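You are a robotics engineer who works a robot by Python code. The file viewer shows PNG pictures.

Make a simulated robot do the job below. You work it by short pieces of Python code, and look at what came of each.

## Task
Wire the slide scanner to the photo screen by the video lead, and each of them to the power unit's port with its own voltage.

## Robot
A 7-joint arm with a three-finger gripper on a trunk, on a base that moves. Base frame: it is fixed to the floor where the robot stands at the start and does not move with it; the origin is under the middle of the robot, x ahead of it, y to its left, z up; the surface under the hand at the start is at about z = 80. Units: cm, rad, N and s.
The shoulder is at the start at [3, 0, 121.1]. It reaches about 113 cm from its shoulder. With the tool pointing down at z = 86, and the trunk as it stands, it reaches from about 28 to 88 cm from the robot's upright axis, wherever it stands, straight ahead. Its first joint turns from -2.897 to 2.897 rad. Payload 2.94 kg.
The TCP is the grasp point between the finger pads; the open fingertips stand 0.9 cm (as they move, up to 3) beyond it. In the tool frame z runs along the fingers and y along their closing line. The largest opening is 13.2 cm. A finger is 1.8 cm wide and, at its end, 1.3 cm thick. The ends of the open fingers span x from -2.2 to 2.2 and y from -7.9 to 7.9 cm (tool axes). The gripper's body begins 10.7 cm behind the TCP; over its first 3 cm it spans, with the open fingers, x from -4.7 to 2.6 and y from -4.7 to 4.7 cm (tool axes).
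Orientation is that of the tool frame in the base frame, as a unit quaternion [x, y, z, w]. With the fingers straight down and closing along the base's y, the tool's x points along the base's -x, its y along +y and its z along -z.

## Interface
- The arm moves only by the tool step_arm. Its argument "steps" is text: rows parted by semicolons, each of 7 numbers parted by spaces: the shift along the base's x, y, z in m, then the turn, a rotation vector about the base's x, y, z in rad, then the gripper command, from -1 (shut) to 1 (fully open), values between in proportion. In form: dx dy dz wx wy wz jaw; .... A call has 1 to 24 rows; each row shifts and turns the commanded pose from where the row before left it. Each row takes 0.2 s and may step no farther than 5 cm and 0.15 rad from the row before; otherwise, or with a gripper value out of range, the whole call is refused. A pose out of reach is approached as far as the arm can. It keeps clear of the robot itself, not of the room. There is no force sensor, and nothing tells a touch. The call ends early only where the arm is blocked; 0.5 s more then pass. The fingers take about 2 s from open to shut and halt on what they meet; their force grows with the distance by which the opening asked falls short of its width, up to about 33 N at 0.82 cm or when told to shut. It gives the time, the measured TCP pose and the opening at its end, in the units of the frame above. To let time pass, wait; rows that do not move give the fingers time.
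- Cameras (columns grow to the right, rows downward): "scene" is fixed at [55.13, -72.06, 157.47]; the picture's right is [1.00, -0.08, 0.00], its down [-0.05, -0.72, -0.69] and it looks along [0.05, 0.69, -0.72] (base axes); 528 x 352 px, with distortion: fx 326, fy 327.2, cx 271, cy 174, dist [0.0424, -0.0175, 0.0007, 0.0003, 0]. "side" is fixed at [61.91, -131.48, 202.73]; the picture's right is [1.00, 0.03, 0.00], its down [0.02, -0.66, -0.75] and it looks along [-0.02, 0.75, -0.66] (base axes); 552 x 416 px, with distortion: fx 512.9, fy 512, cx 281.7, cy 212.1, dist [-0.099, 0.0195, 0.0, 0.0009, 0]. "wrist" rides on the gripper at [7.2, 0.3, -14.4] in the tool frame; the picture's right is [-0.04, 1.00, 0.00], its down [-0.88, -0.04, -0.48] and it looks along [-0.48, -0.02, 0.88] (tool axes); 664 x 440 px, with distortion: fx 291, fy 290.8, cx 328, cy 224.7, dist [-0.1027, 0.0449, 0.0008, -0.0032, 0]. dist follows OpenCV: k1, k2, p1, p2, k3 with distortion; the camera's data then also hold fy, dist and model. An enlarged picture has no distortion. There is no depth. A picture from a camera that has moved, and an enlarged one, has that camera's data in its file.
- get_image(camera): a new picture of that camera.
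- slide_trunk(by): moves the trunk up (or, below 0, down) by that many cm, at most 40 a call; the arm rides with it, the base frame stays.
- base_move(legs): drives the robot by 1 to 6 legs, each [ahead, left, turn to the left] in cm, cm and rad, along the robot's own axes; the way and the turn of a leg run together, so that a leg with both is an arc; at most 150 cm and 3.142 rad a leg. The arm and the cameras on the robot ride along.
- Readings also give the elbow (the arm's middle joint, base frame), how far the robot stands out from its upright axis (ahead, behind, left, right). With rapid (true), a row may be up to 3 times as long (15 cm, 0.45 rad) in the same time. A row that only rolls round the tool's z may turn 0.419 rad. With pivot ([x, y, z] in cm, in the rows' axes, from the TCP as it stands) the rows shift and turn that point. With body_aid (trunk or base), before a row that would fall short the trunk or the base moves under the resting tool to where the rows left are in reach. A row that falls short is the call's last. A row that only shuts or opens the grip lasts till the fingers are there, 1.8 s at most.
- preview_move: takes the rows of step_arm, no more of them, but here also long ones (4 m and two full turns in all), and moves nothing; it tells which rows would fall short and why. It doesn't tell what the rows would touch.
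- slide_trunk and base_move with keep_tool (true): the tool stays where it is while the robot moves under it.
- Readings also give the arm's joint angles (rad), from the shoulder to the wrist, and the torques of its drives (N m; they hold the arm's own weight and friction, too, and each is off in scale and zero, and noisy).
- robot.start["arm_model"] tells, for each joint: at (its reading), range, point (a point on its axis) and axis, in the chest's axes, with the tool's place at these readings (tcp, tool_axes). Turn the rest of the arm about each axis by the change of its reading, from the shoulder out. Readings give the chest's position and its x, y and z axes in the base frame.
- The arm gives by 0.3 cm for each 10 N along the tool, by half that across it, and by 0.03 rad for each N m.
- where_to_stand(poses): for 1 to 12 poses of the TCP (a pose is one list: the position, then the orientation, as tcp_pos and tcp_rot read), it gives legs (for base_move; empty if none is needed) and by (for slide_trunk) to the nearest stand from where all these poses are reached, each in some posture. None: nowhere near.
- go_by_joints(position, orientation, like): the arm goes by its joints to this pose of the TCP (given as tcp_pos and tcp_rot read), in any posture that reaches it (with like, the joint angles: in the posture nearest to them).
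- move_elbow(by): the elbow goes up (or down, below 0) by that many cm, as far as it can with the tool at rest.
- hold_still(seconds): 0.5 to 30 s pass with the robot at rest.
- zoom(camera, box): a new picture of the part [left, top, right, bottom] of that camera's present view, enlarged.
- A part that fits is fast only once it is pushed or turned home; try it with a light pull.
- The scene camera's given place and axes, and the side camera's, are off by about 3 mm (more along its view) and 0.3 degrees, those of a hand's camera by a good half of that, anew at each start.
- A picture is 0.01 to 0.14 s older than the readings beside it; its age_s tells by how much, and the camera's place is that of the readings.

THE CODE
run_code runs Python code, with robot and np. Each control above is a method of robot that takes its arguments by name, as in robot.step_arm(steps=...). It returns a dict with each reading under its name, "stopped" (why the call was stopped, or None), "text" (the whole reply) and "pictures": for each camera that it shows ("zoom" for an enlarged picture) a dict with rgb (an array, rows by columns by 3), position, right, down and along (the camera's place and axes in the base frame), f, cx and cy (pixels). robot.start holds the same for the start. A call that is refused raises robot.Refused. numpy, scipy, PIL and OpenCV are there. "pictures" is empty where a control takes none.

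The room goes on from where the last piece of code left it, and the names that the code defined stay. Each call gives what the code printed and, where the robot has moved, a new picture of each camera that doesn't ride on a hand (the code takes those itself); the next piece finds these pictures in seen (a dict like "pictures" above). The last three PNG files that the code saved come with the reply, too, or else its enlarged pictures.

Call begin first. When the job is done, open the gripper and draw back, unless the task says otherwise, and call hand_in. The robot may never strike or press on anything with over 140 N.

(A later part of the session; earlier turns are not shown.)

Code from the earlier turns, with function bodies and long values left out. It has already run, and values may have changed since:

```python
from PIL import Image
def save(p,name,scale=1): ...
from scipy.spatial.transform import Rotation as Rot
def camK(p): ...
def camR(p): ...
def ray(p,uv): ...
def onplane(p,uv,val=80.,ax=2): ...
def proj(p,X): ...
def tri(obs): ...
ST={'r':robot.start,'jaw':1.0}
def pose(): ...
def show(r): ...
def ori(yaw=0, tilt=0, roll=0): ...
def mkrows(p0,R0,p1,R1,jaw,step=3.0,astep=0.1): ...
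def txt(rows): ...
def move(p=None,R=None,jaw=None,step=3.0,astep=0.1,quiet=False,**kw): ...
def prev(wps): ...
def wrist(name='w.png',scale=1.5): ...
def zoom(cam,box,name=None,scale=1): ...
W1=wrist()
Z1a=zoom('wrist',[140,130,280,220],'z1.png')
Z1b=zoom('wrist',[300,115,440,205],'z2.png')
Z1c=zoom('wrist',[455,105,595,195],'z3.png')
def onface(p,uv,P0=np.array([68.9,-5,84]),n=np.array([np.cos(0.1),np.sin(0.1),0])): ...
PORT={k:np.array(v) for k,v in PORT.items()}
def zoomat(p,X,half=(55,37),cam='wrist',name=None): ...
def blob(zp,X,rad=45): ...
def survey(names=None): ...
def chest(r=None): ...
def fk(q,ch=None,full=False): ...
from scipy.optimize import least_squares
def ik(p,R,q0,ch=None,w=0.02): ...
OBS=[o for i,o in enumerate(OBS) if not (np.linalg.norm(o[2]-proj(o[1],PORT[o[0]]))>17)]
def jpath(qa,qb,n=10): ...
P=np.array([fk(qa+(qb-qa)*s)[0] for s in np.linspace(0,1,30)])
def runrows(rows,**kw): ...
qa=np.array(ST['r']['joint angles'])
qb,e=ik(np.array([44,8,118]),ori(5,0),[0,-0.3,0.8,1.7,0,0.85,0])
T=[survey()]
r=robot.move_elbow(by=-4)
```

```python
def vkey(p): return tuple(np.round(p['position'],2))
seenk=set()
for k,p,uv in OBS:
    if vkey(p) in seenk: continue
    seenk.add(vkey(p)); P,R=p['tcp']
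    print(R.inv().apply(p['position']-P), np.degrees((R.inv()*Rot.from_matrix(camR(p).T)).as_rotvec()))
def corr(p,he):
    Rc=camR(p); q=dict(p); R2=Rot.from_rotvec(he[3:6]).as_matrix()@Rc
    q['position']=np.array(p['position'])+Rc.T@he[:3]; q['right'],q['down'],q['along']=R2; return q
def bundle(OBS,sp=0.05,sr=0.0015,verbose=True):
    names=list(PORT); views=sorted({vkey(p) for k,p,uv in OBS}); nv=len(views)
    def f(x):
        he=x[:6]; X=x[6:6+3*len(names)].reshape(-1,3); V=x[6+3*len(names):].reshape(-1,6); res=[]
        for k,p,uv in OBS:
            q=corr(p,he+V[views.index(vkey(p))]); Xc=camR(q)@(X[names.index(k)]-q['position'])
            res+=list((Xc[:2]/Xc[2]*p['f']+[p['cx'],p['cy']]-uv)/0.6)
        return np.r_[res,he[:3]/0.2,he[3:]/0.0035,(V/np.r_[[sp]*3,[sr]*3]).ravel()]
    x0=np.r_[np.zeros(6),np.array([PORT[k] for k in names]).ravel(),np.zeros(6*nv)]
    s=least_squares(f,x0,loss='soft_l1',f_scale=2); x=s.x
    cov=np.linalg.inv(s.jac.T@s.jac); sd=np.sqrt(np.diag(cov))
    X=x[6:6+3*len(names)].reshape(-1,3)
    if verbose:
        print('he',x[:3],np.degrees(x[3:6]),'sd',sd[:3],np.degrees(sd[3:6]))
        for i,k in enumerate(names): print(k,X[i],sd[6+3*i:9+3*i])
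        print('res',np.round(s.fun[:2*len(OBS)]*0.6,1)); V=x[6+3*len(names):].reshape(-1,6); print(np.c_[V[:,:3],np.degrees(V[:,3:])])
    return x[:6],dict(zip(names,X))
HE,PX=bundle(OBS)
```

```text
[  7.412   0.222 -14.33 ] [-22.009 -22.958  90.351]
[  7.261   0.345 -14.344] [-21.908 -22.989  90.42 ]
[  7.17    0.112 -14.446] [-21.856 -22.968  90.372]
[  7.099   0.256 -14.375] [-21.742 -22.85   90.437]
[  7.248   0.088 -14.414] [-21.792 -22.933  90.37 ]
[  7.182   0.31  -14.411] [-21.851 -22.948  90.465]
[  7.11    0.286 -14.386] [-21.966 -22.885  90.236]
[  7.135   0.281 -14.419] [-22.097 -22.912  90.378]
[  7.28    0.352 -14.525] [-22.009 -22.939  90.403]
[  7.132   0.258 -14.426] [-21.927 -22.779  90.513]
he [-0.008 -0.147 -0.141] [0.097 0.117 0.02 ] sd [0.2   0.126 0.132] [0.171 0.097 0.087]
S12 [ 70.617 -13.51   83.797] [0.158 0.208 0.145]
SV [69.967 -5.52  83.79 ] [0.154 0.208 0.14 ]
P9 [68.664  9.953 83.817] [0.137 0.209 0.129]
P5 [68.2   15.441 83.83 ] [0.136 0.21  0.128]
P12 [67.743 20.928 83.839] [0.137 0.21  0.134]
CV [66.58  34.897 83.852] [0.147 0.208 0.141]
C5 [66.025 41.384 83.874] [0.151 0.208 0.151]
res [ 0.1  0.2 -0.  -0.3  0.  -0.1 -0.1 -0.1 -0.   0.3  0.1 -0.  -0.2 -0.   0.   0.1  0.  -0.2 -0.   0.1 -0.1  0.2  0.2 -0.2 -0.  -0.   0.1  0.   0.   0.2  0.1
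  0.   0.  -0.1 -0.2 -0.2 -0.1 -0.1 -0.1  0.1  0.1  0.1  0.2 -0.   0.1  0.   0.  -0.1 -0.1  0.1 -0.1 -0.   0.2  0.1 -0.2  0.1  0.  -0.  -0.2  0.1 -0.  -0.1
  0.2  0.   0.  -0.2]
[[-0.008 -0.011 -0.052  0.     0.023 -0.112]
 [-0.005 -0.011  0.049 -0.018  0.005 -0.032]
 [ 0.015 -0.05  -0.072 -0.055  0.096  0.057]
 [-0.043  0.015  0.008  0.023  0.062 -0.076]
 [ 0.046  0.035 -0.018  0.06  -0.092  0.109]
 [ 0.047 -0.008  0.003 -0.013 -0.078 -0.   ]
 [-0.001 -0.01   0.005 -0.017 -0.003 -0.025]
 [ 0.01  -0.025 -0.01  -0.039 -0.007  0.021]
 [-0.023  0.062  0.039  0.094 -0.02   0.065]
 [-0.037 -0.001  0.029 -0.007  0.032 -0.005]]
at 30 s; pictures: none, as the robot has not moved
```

```python
PORT=PX; YAW=4.8
move([52,30,108],ori(5,0))
move([52,-20,118],ori(0,0),step=4)
def grip(w,wait=0):
    j=-1.0 if w<=0 else min(1.0,2*w/13.2-1); ST['jaw']=j
    r=runrows([[0]*6+[j]]*(1+wait)); print('width',r['gripper_width'],'pos',r['tcp_pos']); return r
grip(1.2,3)
Wc=wrist()
Sc=robot.get_image(camera='scene')['pictures']['scene']
Zs=zoomat(Sc,pose()[0]+[0,0,4],(66,44),'scene','z1.png')
Zw=zoomat(Wc,pose()[0],(90,60),'wrist','z2.png')
print(proj(Zs,pose()[0]),proj(Zw,pose()[0]))
```

```text
t 31.4 pos [52.07, 29.97, 108.2] rot [-0.046, 0.999, 0.002, 0.003] w 13.2 q [-0.546, 0.599, -0.363, 2.009, 0.0, 0.883, 0.454] stopped None
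   err [ 0.07 -0.03  0.2 ] [ 0.244 -0.333  0.273]
t 34.5 pos [52.17, -20.17, 118.14] rot [0.001, 1.0, 0.004, -0.001] w 13.2 q [0.393, 0.386, -0.295, 1.981, 0.005, 1.073, -0.393] stopped None
   err [ 0.17 -0.17  0.14] [ 0.458  0.115 -0.115]
width 1.22 pos [52.27, -19.86, 118.14]
[269.891 246.068] [329.194 220.79 ]
at 38 s; pictures: scene, side, w.png, z1.png, z2.png
```

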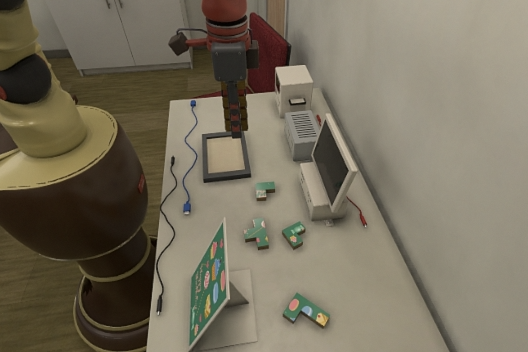

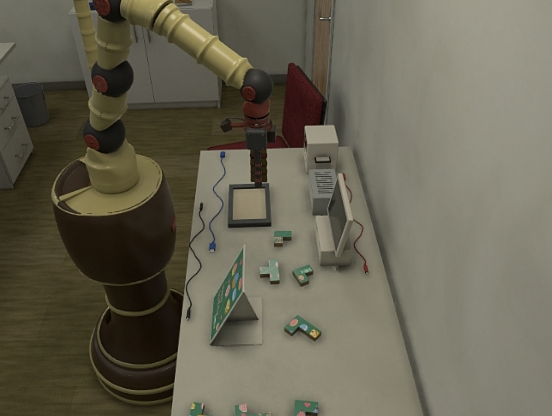

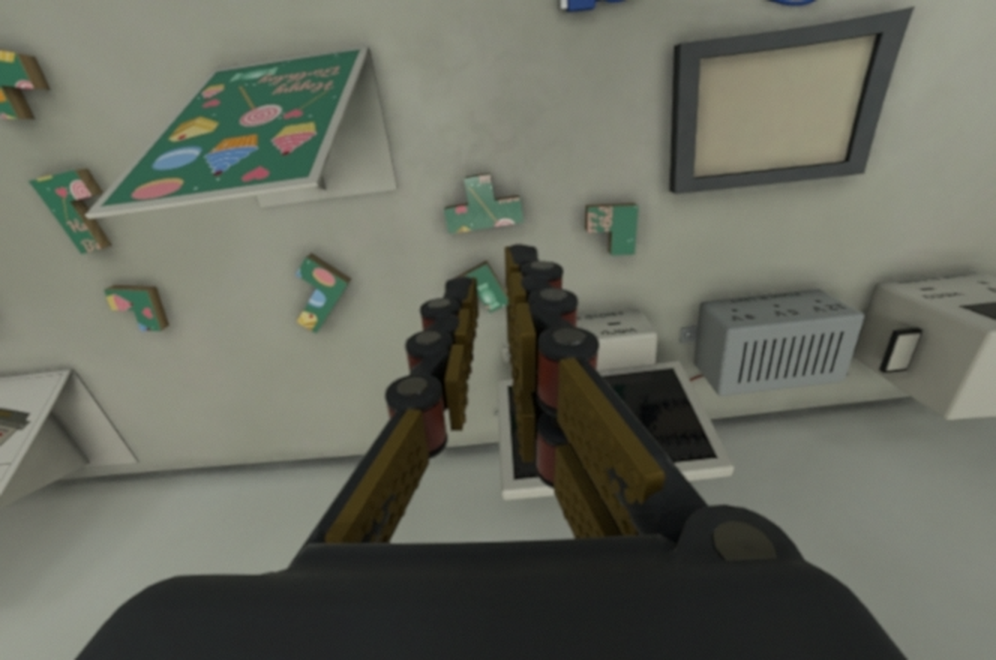

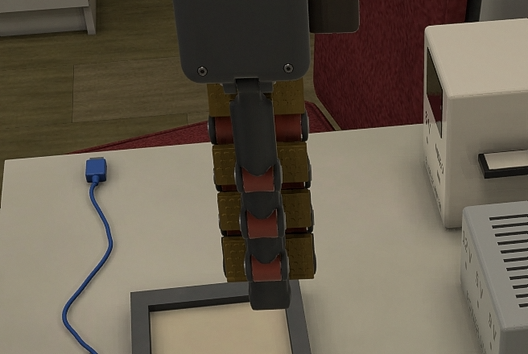

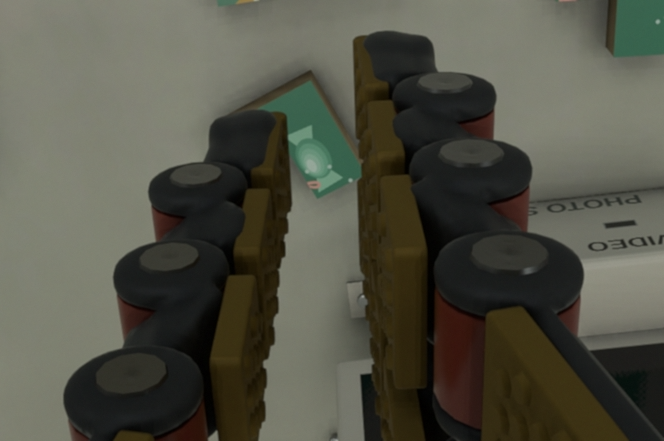

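```python
# nominal tool-frame camera, averaged from the readings
views={}
for k,p,uv in OBS: views[vkey(p)]=p
CT=np.mean([p['tcp'][1].inv().apply(p['position']-p['tcp'][0]) for p in views.values()],0)
RT=Rot.from_matrix(np.array([(p['tcp'][1].inv()*Rot.from_matrix(camR(p).T)).as_matrix() for p in views.values()])).mean()
print(CT,RT.as_matrix().T)
CT=np.array([7.2,0.27,-14.4])
def toolcam(p,he=None):
    q=dict(p); q['position']=CT.copy(); q['right'],q['down'],q['along']=RT.as_matrix().T
    return corr(q,HE if he is None else he)
tz=toolcam(Zw); tz0=toolcam(Zw,np.zeros(6))
for t in (tz,tz0):
    print(onplane(t,(354,38),2.2,0),onplane(t,(287,113),0.9,0),onplane(t,(368,102),2.2,0),onplane(t,(381,178),2.2,0),onplane(t,(268,190),0.9,0),onplane(t,(252,277),0.9,0))
P,R=pose()
print('thumb tip back edge (scene)',[R.inv().apply(onplane(Zs,uv,P[1]-1.3,1)-P) for uv in [(251,309),(289,307)]],[R.inv().apply(onplane(Zs,uv,P[1]+0.6,1)-P) for uv in [(226,281),(314,277)]])
move([52,-20,118],ori(-90,0),astep=0.15)
Sc=robot.get_image(camera='scene')['pictures']['scene']
Zs2=zoomat(Sc,pose()[0]+[0,0,2],(66,44),'scene','z1.png',)
save(Zs2,'z1.png',2)
print(proj(Zs2,pose()[0]))
```

```text
[  7.203   0.251 -14.408] [[-0.043  0.999  0.   ]
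 [-0.879 -0.038 -0.476]
 [-0.476 -0.021  0.879]]
[2.2   0.522 2.72 ] [ 0.9   -0.682  2.775] [ 2.2    0.647 -0.367] [ 2.2    0.71  -2.981] [ 0.9  -0.86 -0.38] [ 0.9   -0.937 -2.968]
[2.2  0.55 2.22] [ 0.9   -0.619  2.39 ] [ 2.2    0.664 -0.779] [ 2.2    0.72  -3.314] [ 0.9   -0.798 -0.694] [ 0.9   -0.877 -3.219]
thumb tip back edge (scene) [array([ 1.14 , -1.302,  2.856]), array([-0.755, -1.299,  2.834])] [array([2.396, 0.595, 2.529]), array([-2.064,  0.604,  2.511])]
t 40.2 pos [51.8, -20.0, 117.9] rot [0.709, 0.705, -0.001, -0.001] w 1.22 q [0.394, 0.346, -0.239, 1.972, 0.002, 1.059, 1.18] stopped None
   err [-0.2  0.  -0.1] [-0.     0.162 -0.324]
[268.483 208.481]
at 40 s; pictures: scene, side, z1.png
```

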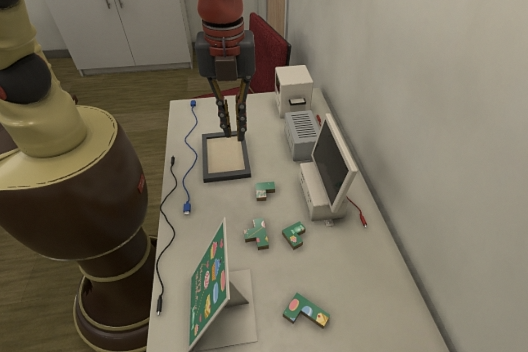

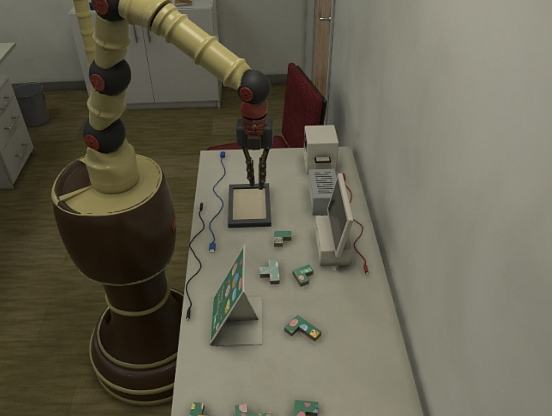

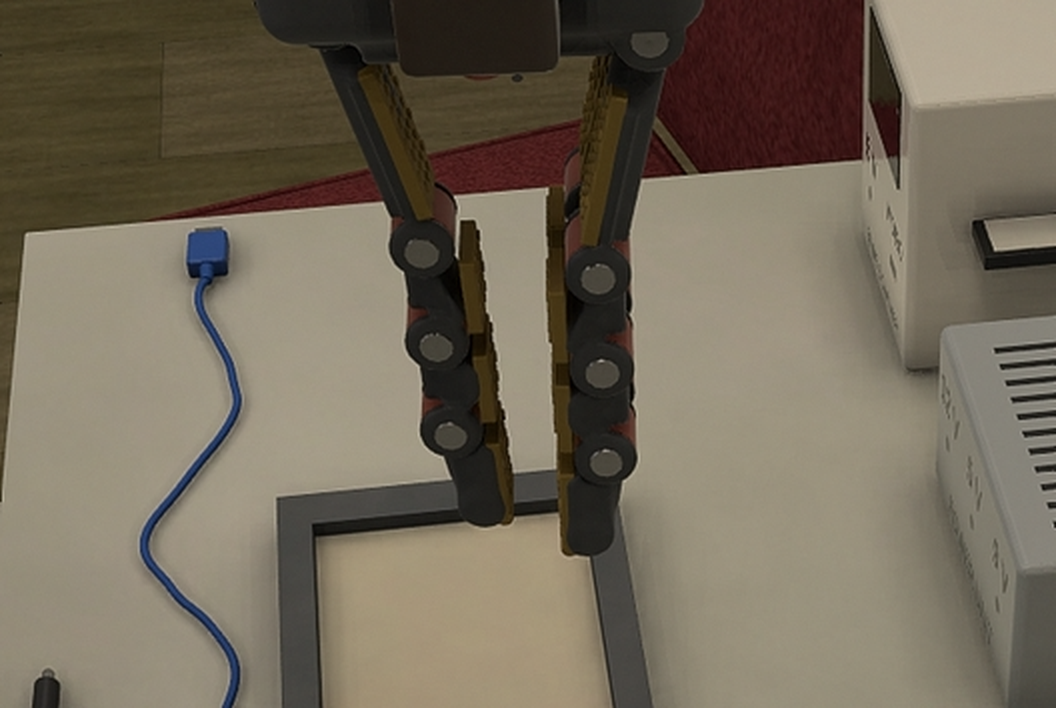

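```python
CMD={'p':np.array([52.,-20,118]),'R':ori(-90,0)}
def move(p=None,R=None,jaw=None,step=3.0,astep=0.12,quiet=False,**kw):
    p0,R0=CMD['p'],CMD['R']
    if jaw is not None: ST['jaw']=jaw
    p=p0 if p is None else np.array(p,float); R=R0 if R is None else R
    try: r=runrows(mkrows(p0,R0,p,R,ST['jaw'],step,astep),**kw)
    except RuntimeError:
        CMD['p'],CMD['R']=pose(); raise
    CMD['p'],CMD['R']=p.copy(),R
    if not quiet:
        p1,R1=pose(); print('t',r['clock'],'at',p1,'err',p1-p,np.round(np.degrees((R1*R.inv()).as_rotvec()),2),'w',r['gripper_width'],'q',r['joint angles'])
    return r
def jw(w): return -1.0 if w<=0 else min(1.0,2*w/13.2-1)
move([48,5,110],ori(0,0),jaw=jw(6))
move([36,40,100],ori(90,0))
Wa=wrist(None)
move([32,43,90],ori(90,0))
Wb=wrist()
Zb=zoomat(Wb,[31.7,44.5,80.3],name='z1.png')
```

```text
t 44.0 at [ 47.57   4.91 109.93] err [-0.43 -0.09 -0.07] [0.   0.23 0.11] w 6.08 q [-0.108, 0.223, -0.106, 2.211, 0.002, 0.813, 0.106]
t 47.3 at [35.73 39.96 99.99] err [-0.27 -0.04 -0.01] [-0.08 -0.41  0.  ] w 6.08 q [-0.887, 0.424, 0.019, 2.049, -0.007, 0.639, -0.679]
t 48.7 at [31.78 43.07 90.33] err [-0.22  0.07  0.33] [-0.08 -0.41  0.  ] w 6.08 q [-0.984, 0.56, 0.11, 2.014, -0.01, 0.45, -0.576]
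at 49 s; pictures: scene, side, w.png, z1.png
```

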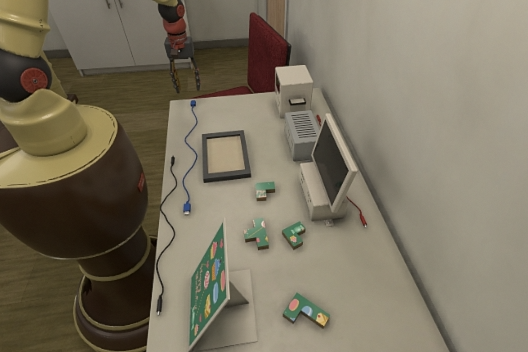

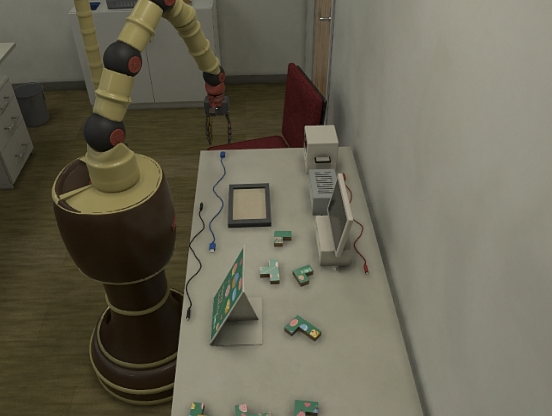

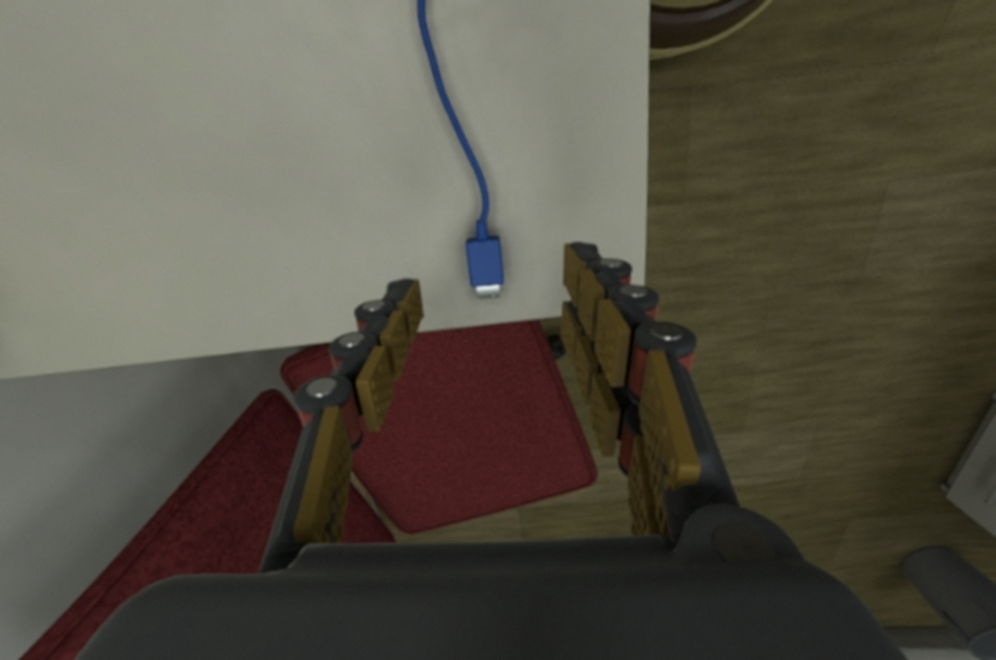

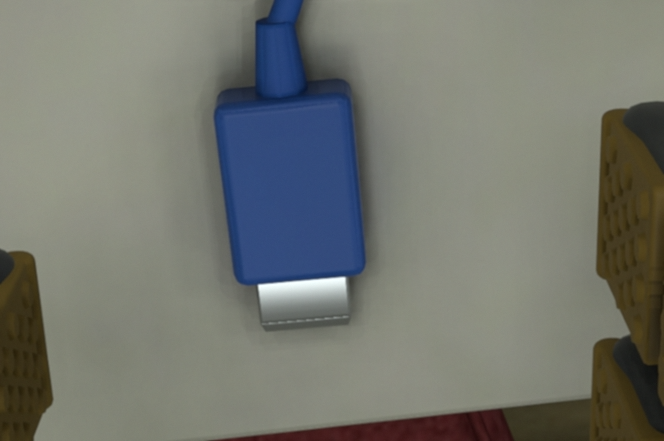

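```python
def C(p): return corr(p,HE)
zt=80.9
pts=[onplane(C(Zb),uv,zt) for uv in [(215,106),(351,95),(366,272),(235,286)]]
print(np.array(pts),[np.linalg.norm(pts[i]-pts[(i+1)%4]) for i in range(4)])
pts=[onplane(C(Zb),uv,zt-0.3) for uv in [(257,286),(346,278),(349,316),(262,325)]]
print(np.array(pts),[np.linalg.norm(pts[i]-pts[(i+1)%4]) for i in range(4)])
move([32,44,89],ori(0,22))
Wd=wrist()
Zd=zoomat(Wd,[31.7,44.5,80.3],name='z1.png')
```

```text
[[33.281 42.326 80.9  ]
 [31.349 42.249 80.9  ]
 [31.222 44.924 80.9  ]
 [33.184 45.067 80.9  ]] [np.float64(1.933281487624479), np.float64(2.678018948451626), np.float64(1.967289167437159), np.float64(2.742417550573539)]
[[32.875 45.201 80.6  ]
 [31.525 45.127 80.6  ]
 [31.502 45.748 80.6  ]
 [32.838 45.842 80.6  ]] [np.float64(1.3518466022128315), np.float64(0.6216285091598017), np.float64(1.3390265546340812), np.float64(0.6427344221308617)]
t 52.1 at [31.68 43.94 89.16] err [-0.32 -0.06  0.16] [-0.13  0.21  0.09] w 6.08 q [-1.169, 0.267, 0.677, 1.773, -0.951, 0.436, 2.046]
at 52 s; pictures: scene, side, w.png, z1.png
```

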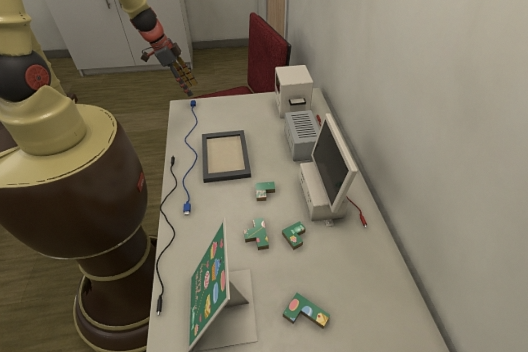

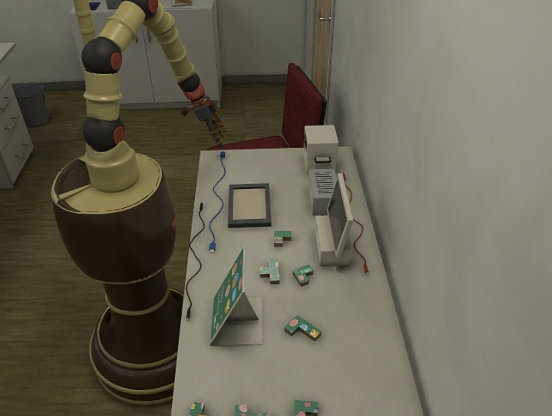

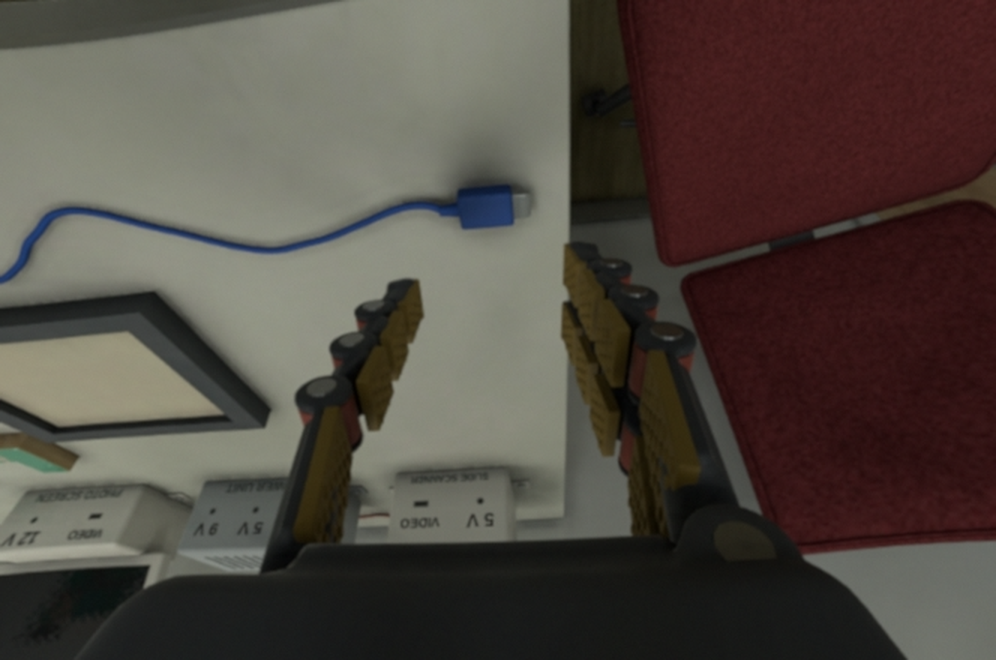

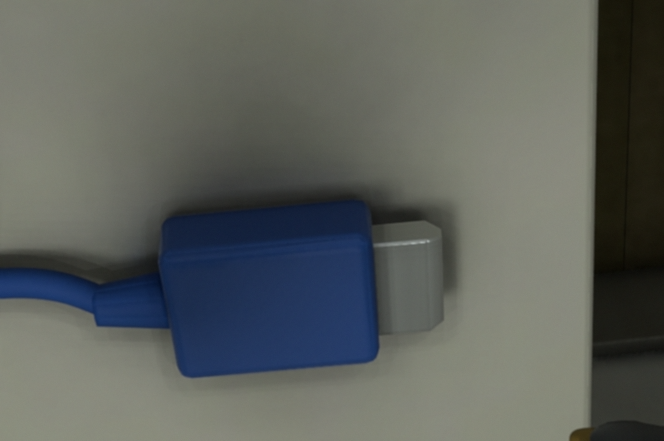

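```python
for a,b in [((215,106),(180,378)),((351,95),(160,258)),((366,272),(373,238)),((235,286),(379,362)),((349,316),(426,241)),((262,325),(430,331)),((277,20),(96,305))]:
    print(tri([(C(Zb),a),(C(Zd),b)]))
X=tri([(C(Zb),(366,272)),(C(Zd),(373,238))])[0]
print('bottom edge',onplane(C(Zd),(366,200),X[0],0), 'tongue', onplane(C(Zd),(426,241),X[0]+.3,0),onplane(C(Zd),(426,221),X[0]+.3,0),onplane(C(Zd),(442,236),X[0]+.35,0))
move([40,20,98],ori(0,0))
move([38,8,94],ori(0,-8))
We=wrist()
Ze=zoomat(We,[27.9,10.8,80.3],name='z1.png')
```

```text
(array([33.278, 42.303, 81.03 ]), array([0.015, 0.015]))
(array([31.362, 42.217, 81.097]), array([0.026, 0.026]))
(array([31.245, 44.929, 81.009]), array([0.05, 0.05]))
(array([33.181, 45.039, 80.992]), array([0.01, 0.01]))
(array([31.499, 45.668, 80.781]), array([0.003, 0.003]))
(array([32.824, 45.741, 80.845]), array([0.004, 0.004]))
(array([32.356, 41.24 , 80.599]), array([0.016, 0.016]))
bottom edge [31.245 44.916 80.166] tongue [31.545 45.671 80.704] [31.545 45.701 80.235] [31.595 45.893 80.524]
t 54.4 at [39.51 19.82 98.19] err [-0.49 -0.18  0.19] [ 0.34  0.23 -0.23] w 6.08 q [-0.492, 0.173, 0.284, 2.178, 0.019, 0.504, 0.476]
t 56.0 at [37.51  7.96 94.22] err [-0.49 -0.04  0.22] [0.02 0.15 0.23] w 6.08 q [-0.202, 0.199, 0.347, 2.218, 0.058, 0.511, 0.148]
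at 56 s; pictures: scene, side, w.png, z1.png
```

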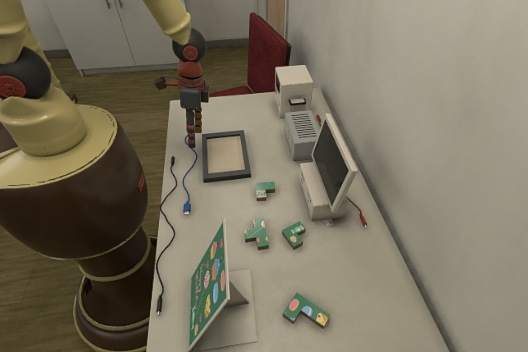

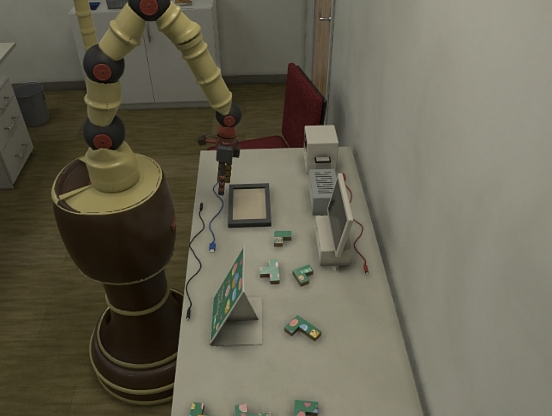

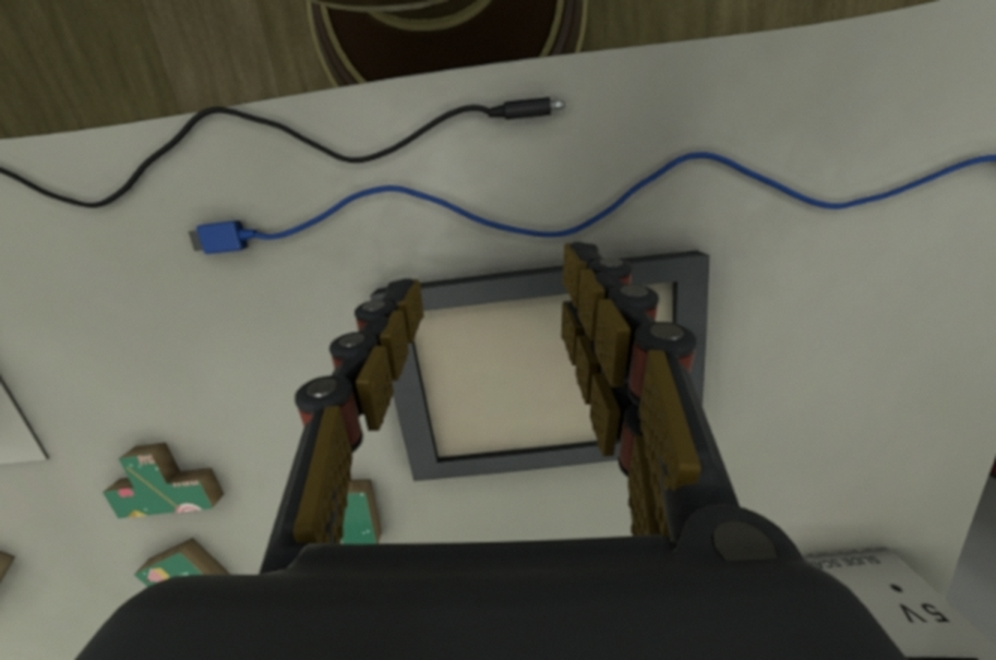

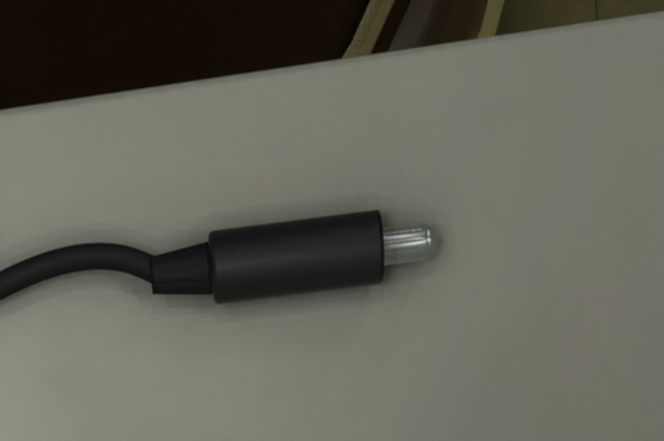

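```python
nF=np.array([np.cos(np.radians(YAW)),np.sin(np.radians(YAW)),0]); tF=np.array([-nF[1],nF[0],0])
def onface(p,uv,P0,n=None):
    n=nF if n is None else n
    o,v=ray(p,uv); return o+v*((P0-o)@n)/(v@n)
print('scanner top',onface(C(W1),(918/1.5,309/1.5),PORT['C5']),onface(C(W1),(800/1.5,308/1.5),PORT['C5']),'bottom',onface(C(Z1c),(300,122),PORT['C5']))
print('psu top',onface(C(Z1b),(330,327),PORT['P5']),'bottom',onface(C(Z1b),(310,135),PORT['P5']))
print('screen base top',onface(C(Z1a),(300,303),PORT['SV']))
pts=[onplane(C(Ze),uv,80.65) for uv in [(207,231),(380,210),(384,282),(214,304),(440,243),(152,274),(383,229),(384,266)]]
print(np.array(pts)); print(np.linalg.norm(pts[0]-pts[1]),np.linalg.norm(pts[1]-pts[2]),np.linalg.norm(pts[4]-(pts[1]+pts[2])/2),np.linalg.norm(pts[6]-pts[7]))
P,R=Zs['tcp']
print('box',[R.inv().apply(onplane(Zs,(359,30),P[1]+y,1)-P) for y in (-2,-1,0)])
P,R=Zs2['tcp']
print('box',[R.inv().apply(onplane(Zs2,uv,P[1]-4.7,1)-P) for uv in [(400/2,72/2),(557/2,68/2)]])
Zr1=zoom('scene',[330,185,396,229],'z1.png'); Zr2=zoom('scene',[290,95,356,139],'z2.png');Zr3=zoom('side',[300,115,400,215],'z3.png')
```

```text
scanner top [65.826 43.75  94.743] [66.576 34.823 93.764] bottom [66.3   38.111 80.022]
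psu top [68.195 15.493 87.987] bottom [68.184 15.631 80.106]
screen base top [70.231 -8.658 86.867]
[[27.812  8.801 80.65 ]
 [27.633 11.607 80.65 ]
 [28.677 11.678 80.65 ]
 [28.881  8.882 80.65 ]
 [28.149 12.584 80.65 ]
 [28.396  7.88  80.65 ]
 [27.907 11.657 80.65 ]
 [28.443 11.677 80.65 ]]
2.8110163080503052 1.0465466394044776 0.9416777018939357 0.5364696548795715
box [array([ -4.545,  -1.991, -12.383]), array([ -4.581,  -0.991, -11.846]), array([ -4.617,   0.009, -11.309])]
box [array([ -4.71 ,  -1.729, -12.246]), array([ -4.692,   1.389, -12.208])]
at 56 s; pictures: z1.png, z2.png, z3.png
```

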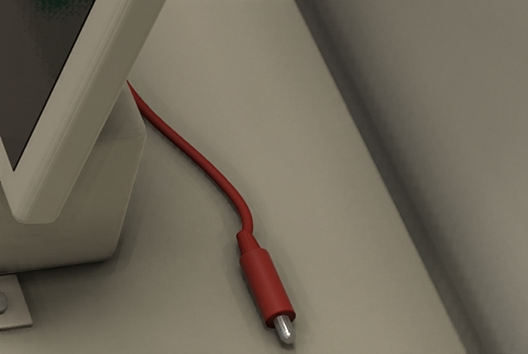

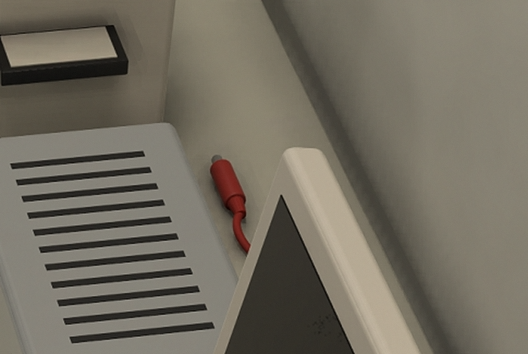

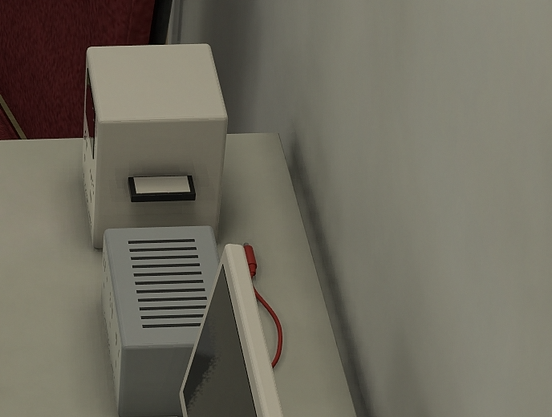

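```python
CMD['p']=CMD['p']+np.array([-0.37,-0.06,0.14])
TZ=80.05; TILT=3.0
def hv(h): return np.array([np.cos(np.radians(h)),np.sin(np.radians(h)),0])
def grippose(face,h,d=2.3,tip=0.2,tilt=TILT):
    R=ori(h,tilt); c=np.array([face[0],face[1],TZ+tip])-d*hv(h)
    return c-R.apply([0,0,2.9]),R
def camat(p,P=None,R=None):
    # wrist camera placed by a given tool pose (default: commanded)
    P=CMD['p'] if P is None else P; R=CMD['R'] if R is None else R
    t=toolcam(p); q=dict(t); q['position']=P+R.apply(t['position'])
    q['right'],q['down'],q['along']=R.apply(np.array([t['right'],t['down'],t['along']])); return q
gp,gR=grippose([32.21,45.02],92.3); print(gp)
move([38,30,98],ori(45,0),jaw=jw(4.5))
move(gp+[0,0,8],gR)
move(gp+[0,0,2],gR,step=2)
Wg=wrist()
Zg=zoomat(Wg,[32.2,44,80.5],name='z1.png')
print(Wg['position']-camat(Wg)['position'])
for X in [(33.278,42.303,81.03),(31.362,42.217,81.03),(31.245,44.929,81.03),(33.181,45.039,81.03)]: print(proj(C(Zg),X),proj(camat(Zg),X))
```

```text
[32.308 42.57  83.146]
t 58.0 at [38.04 30.06 97.56] err [ 0.04  0.06 -0.44] [-0.26  0.02  0.39] w 4.57 q [-0.707, 0.237, 0.304, 2.046, -0.002, 0.553, -0.082]
t 59.8 at [32.35 42.39 90.91] err [ 0.042 -0.18  -0.236] [-0.24 -0.07  0.05] w 4.55 q [-0.951, 0.412, 0.356, 1.906, 0.068, 0.424, -0.724]
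t 60.8 at [32.25 42.71 85.05] err [-0.058  0.14  -0.096] [-0.16  0.02 -0.03] w 4.56 q [-0.953, 0.51, 0.407, 1.854, 0.094, 0.326, -0.745]
[-0.005  0.247 -0.233]
[243.285 120.679] [241.988 112.517]
[412.835 112.855] [410.002 104.905]
[417.312 320.609] [414.324 311.092]
[257.628 329.109] [256.044 319.41 ]
at 61 s; pictures: scene, side, w.png, z1.png
```

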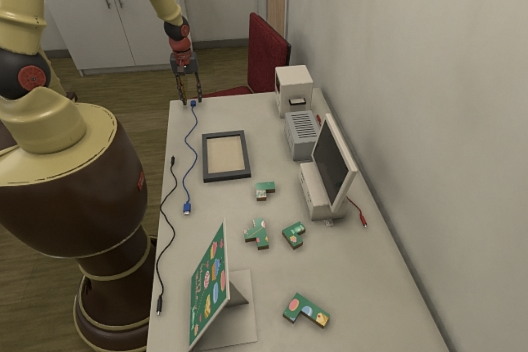

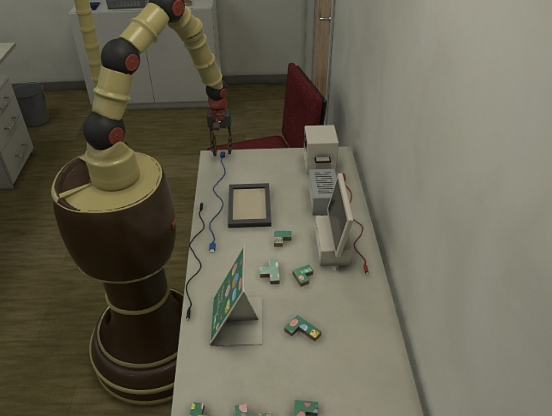

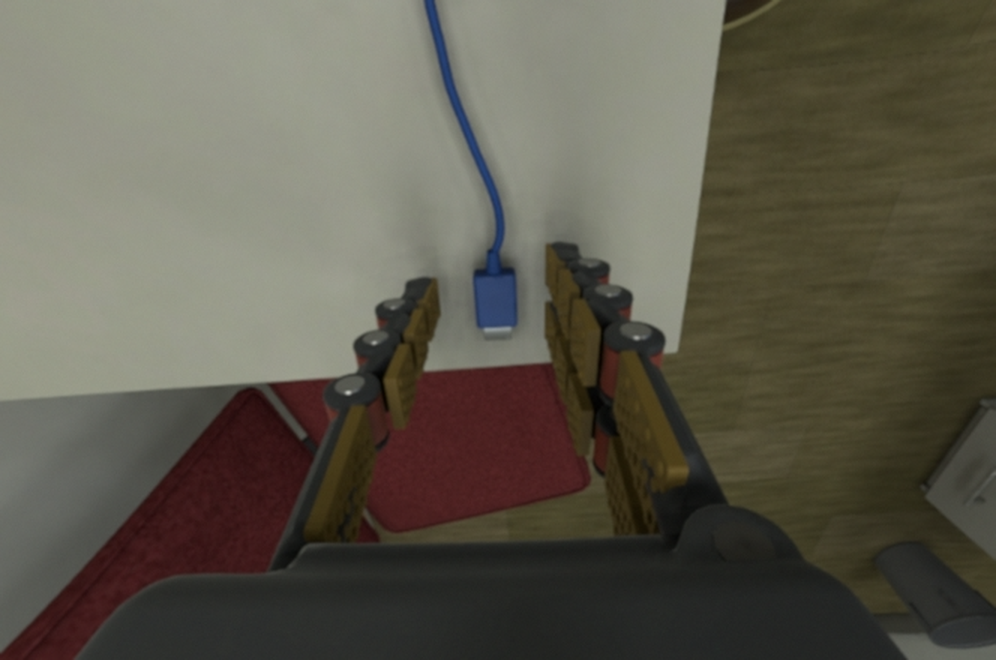

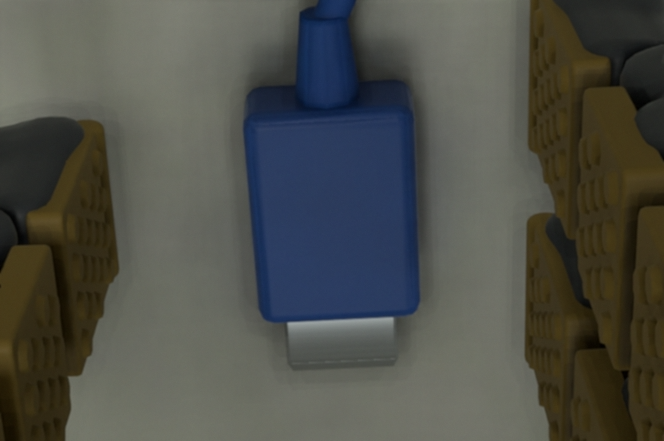

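```python
move(gp+[0,0,0.15],gR,step=1)
grip(2.6,1)
Wg2=wrist(None); Zg2=zoomat(Wg2,[32.2,43.6,80.5],(60,40),name='z1.png')
print(Wg2['position']-camat(Wg2)['position'])
Sc=robot.get_image(camera='scene')['pictures']['scene']
Zsg=zoomat(Sc,[32.2,43.6,81.5],(44,30),'scene','z2.png')
```

```text
t 61.5 at [32.45 42.71 83.25] err [ 0.142  0.14  -0.046] [-0.08 -0.06 -0.19] w 4.56 q [-0.951, 0.541, 0.421, 1.836, 0.103, 0.298, -0.756]
width 2.63 pos [32.41, 42.68, 83.21]
[-0.085  0.097 -0.103]
at 62 s; pictures: scene, side, z1.png, z2.png
```

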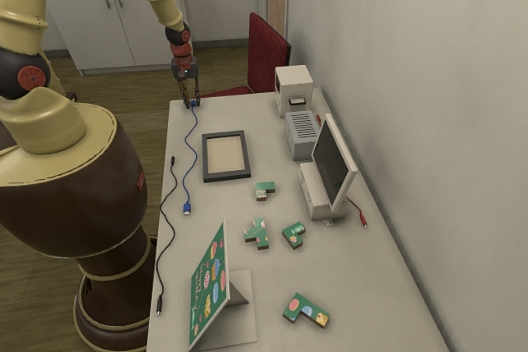

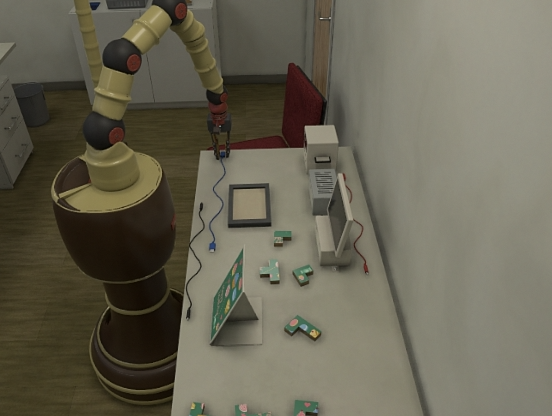

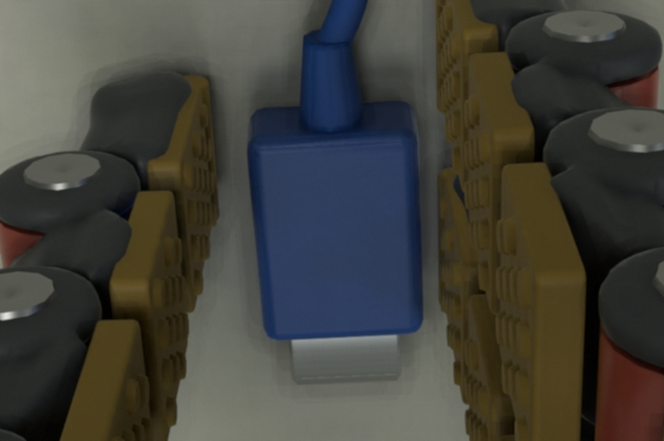

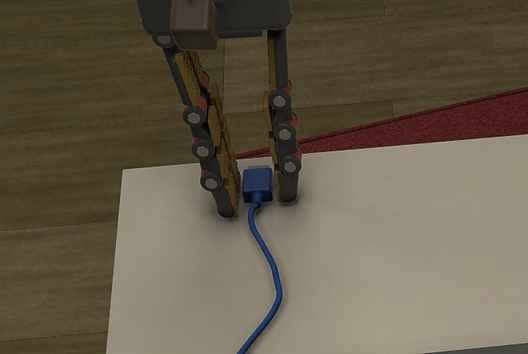

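```python
t=toolcam(Zg2)
for uv in [(208,76),(218,222),(441,170),(441,300)]: print(uv,onplane(t,uv,2.8,2))
for uv in [(248,145),(417,135),(423,332),(263,340)]: print(uv,onplane(t,uv,2.2,2))
move(gp+[0,0,0.05],gR,step=1)
grip(1.5,2)
Wg3=wrist(None); BOX=[270,165,390,245]; Zg3=zoom('wrist',BOX,'z1.png')
grip(0,2)
Zg4=zoom('wrist',BOX,'z2.png')
```

```text
(208, 76) [ 0.965 -1.408  2.8  ]
(218, 222) [-0.901 -1.436  2.8  ]
(441, 170) [-0.332  1.26   2.8  ]
(441, 300) [-2.09   1.243  2.8  ]
(248, 145) [ 0.341 -0.962  2.2  ]
(417, 135) [0.381 0.958 2.2  ]
(423, 332) [-2.192  0.988  2.2  ]
(263, 340) [-2.221 -0.952  2.2  ]
t 63.1 at [32.35 42.68 83.11] err [ 0.042  0.11  -0.086] [-0.24 -0.06 -0.11] w 2.63 q [-0.951, 0.545, 0.422, 1.833, 0.103, 0.298, -0.756]
width 1.99 pos [32.36, 42.65, 83.13]
width 1.99 pos [32.33, 42.65, 83.15]
at 66 s; pictures: scene, side, z1.png, z2.png
```

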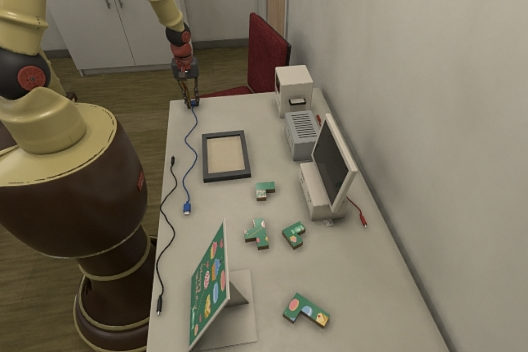

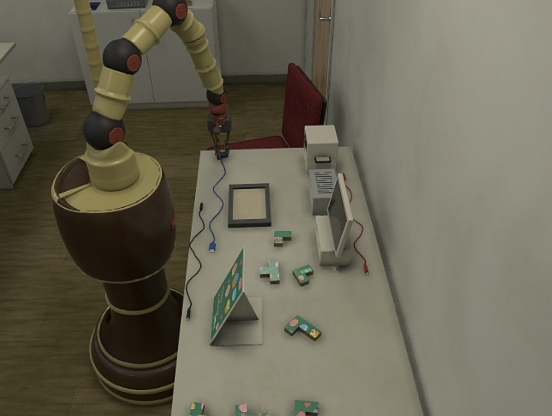

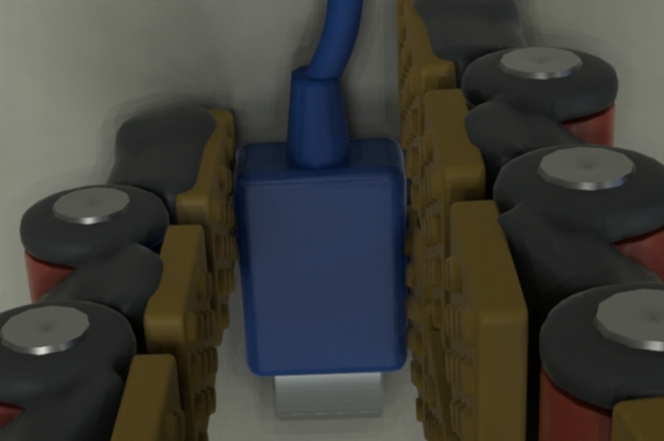

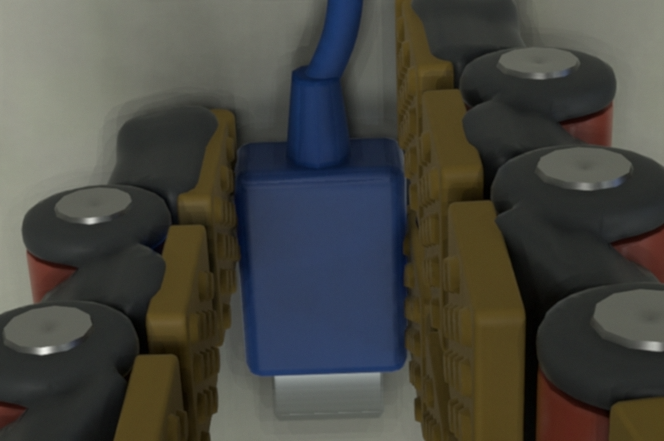

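```python
GP_B2=(CMD['p'].copy(),CMD['R'])
move(CMD['p']+[0,-0.5,4],step=1.5)
Zg5=zoom('wrist',BOX,'z1.png')
move([35,37,98],ori(80,TILT),step=2)
move([50,34,98],ori(25,TILT),step=2)
move([58,34.2,92],ori(YAW,TILT),step=2)
Wh=wrist()
```

```text
t 66.6 at [32.59 41.97 86.8 ] err [ 0.282 -0.1   -0.396] [ 0.16  0.19 -0.11] w 1.99 q [-0.937, 0.469, 0.403, 1.873, 0.106, 0.351, -0.77]
t 68.5 at [35.03 37.12 97.93] err [ 0.03  0.12 -0.07] [-0.08 -0.05 -0.23] w 1.99 q [-0.845, 0.251, 0.332, 1.983, 0.051, 0.527, -0.593]
t 70.5 at [50.16 33.78 97.77] err [ 0.16 -0.22 -0.23] [-0.4  -0.14  0.06] w 1.99 q [-0.632, 0.412, 0.288, 1.756, -0.03, 0.632, 0.218]
t 72.1 at [58.18 33.93 91.94] err [ 0.18 -0.27 -0.06] [-0.24 -0.11  0.24] w 1.99 q [-0.564, 0.621, 0.278, 1.546, -0.049, 0.648, 0.513]
at 72 s; pictures: scene, side, z1.png, w.png
```

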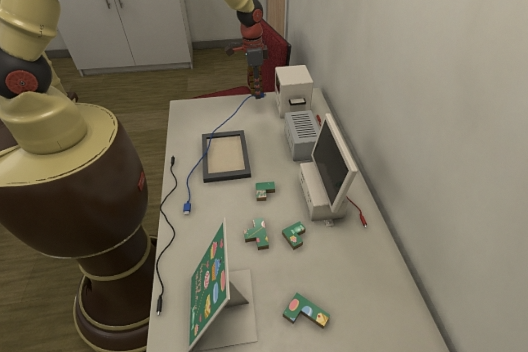

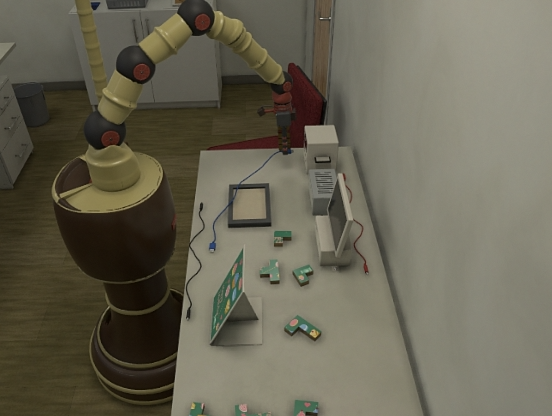

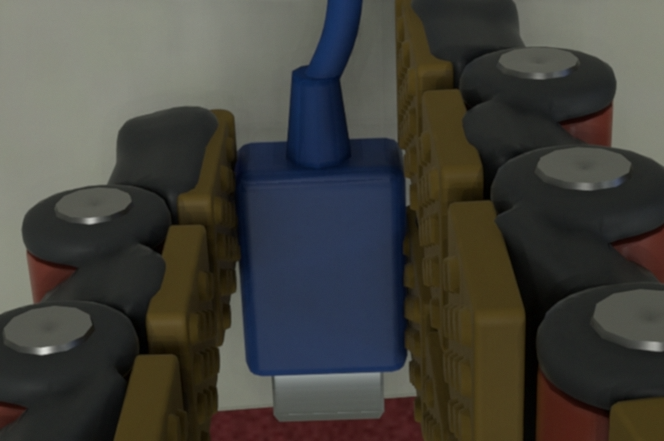

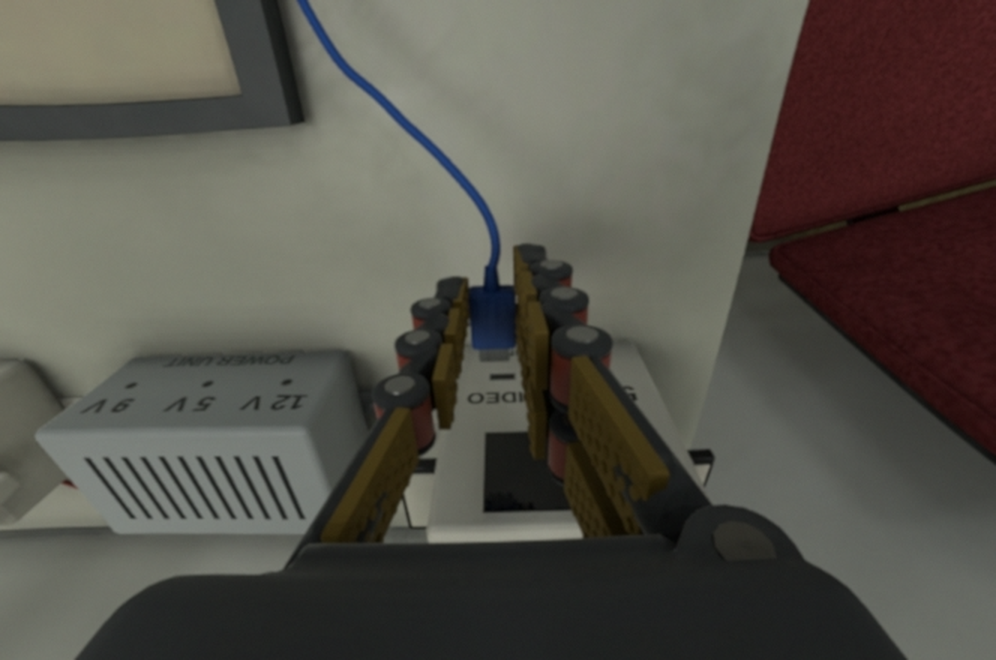

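```python
gP=np.array([32.35,42.66,83.13]); gRR=GP_B2[1]
TIP=gRR.inv().apply(np.array([32.17,45.92,80.55])-gP); print('tip in tool',TIP)
def portpose(k,gap,tip=None,R=None,dy=0,dz=0):
    R=ori(YAW,TILT) if R is None else R; tip=TIP if tip is None else tip
    return PORT[k]-gap*nF+dy*tF+[0,0,dz]-R.apply(tip),R
p,R=portpose('CV',2.5); move(p,R,step=1.5)
p,R=portpose('CV',1.2); move(p,R,step=0.5)
BOX2=[275,195,385,268]
Zi=zoom('wrist',BOX2,'z1.png'); Wi=wrist()
print('pred port',proj(C(Zi),PORT['CV']),proj(camat(Zi),PORT['CV']),'pred tip',proj(toolcam(Zi),TIP))
Sc=robot.get_image(camera='scene')['pictures']['scene']
Zsi=zoomat(Sc,PORT['CV'],(44,30),'scene'); save(Zsi,'z2.png',2); print(proj(Zsi,PORT['CV']))
```

```text
tip in tool [-3.125  0.049  2.747]
t 73.6 at [60.83 34.15 86.25] err [-0.01  -0.216 -0.182] [-0.25  0.01  0.24] w 1.99 q [-0.543, 0.749, 0.286, 1.443, -0.049, 0.611, 0.494]
t 74.5 at [62.29 34.31 86.25] err [ 0.155 -0.165 -0.182] [-0.48 -0.    0.35] w 1.99 q [-0.536, 0.775, 0.274, 1.405, -0.047, 0.637, 0.485]
pred port [350.003 354.393] [347.125 351.256] pred tip [343.418 268.135]
[262.155 176.468]
at 75 s; pictures: scene, side, z1.png, w.png, z2.png
```

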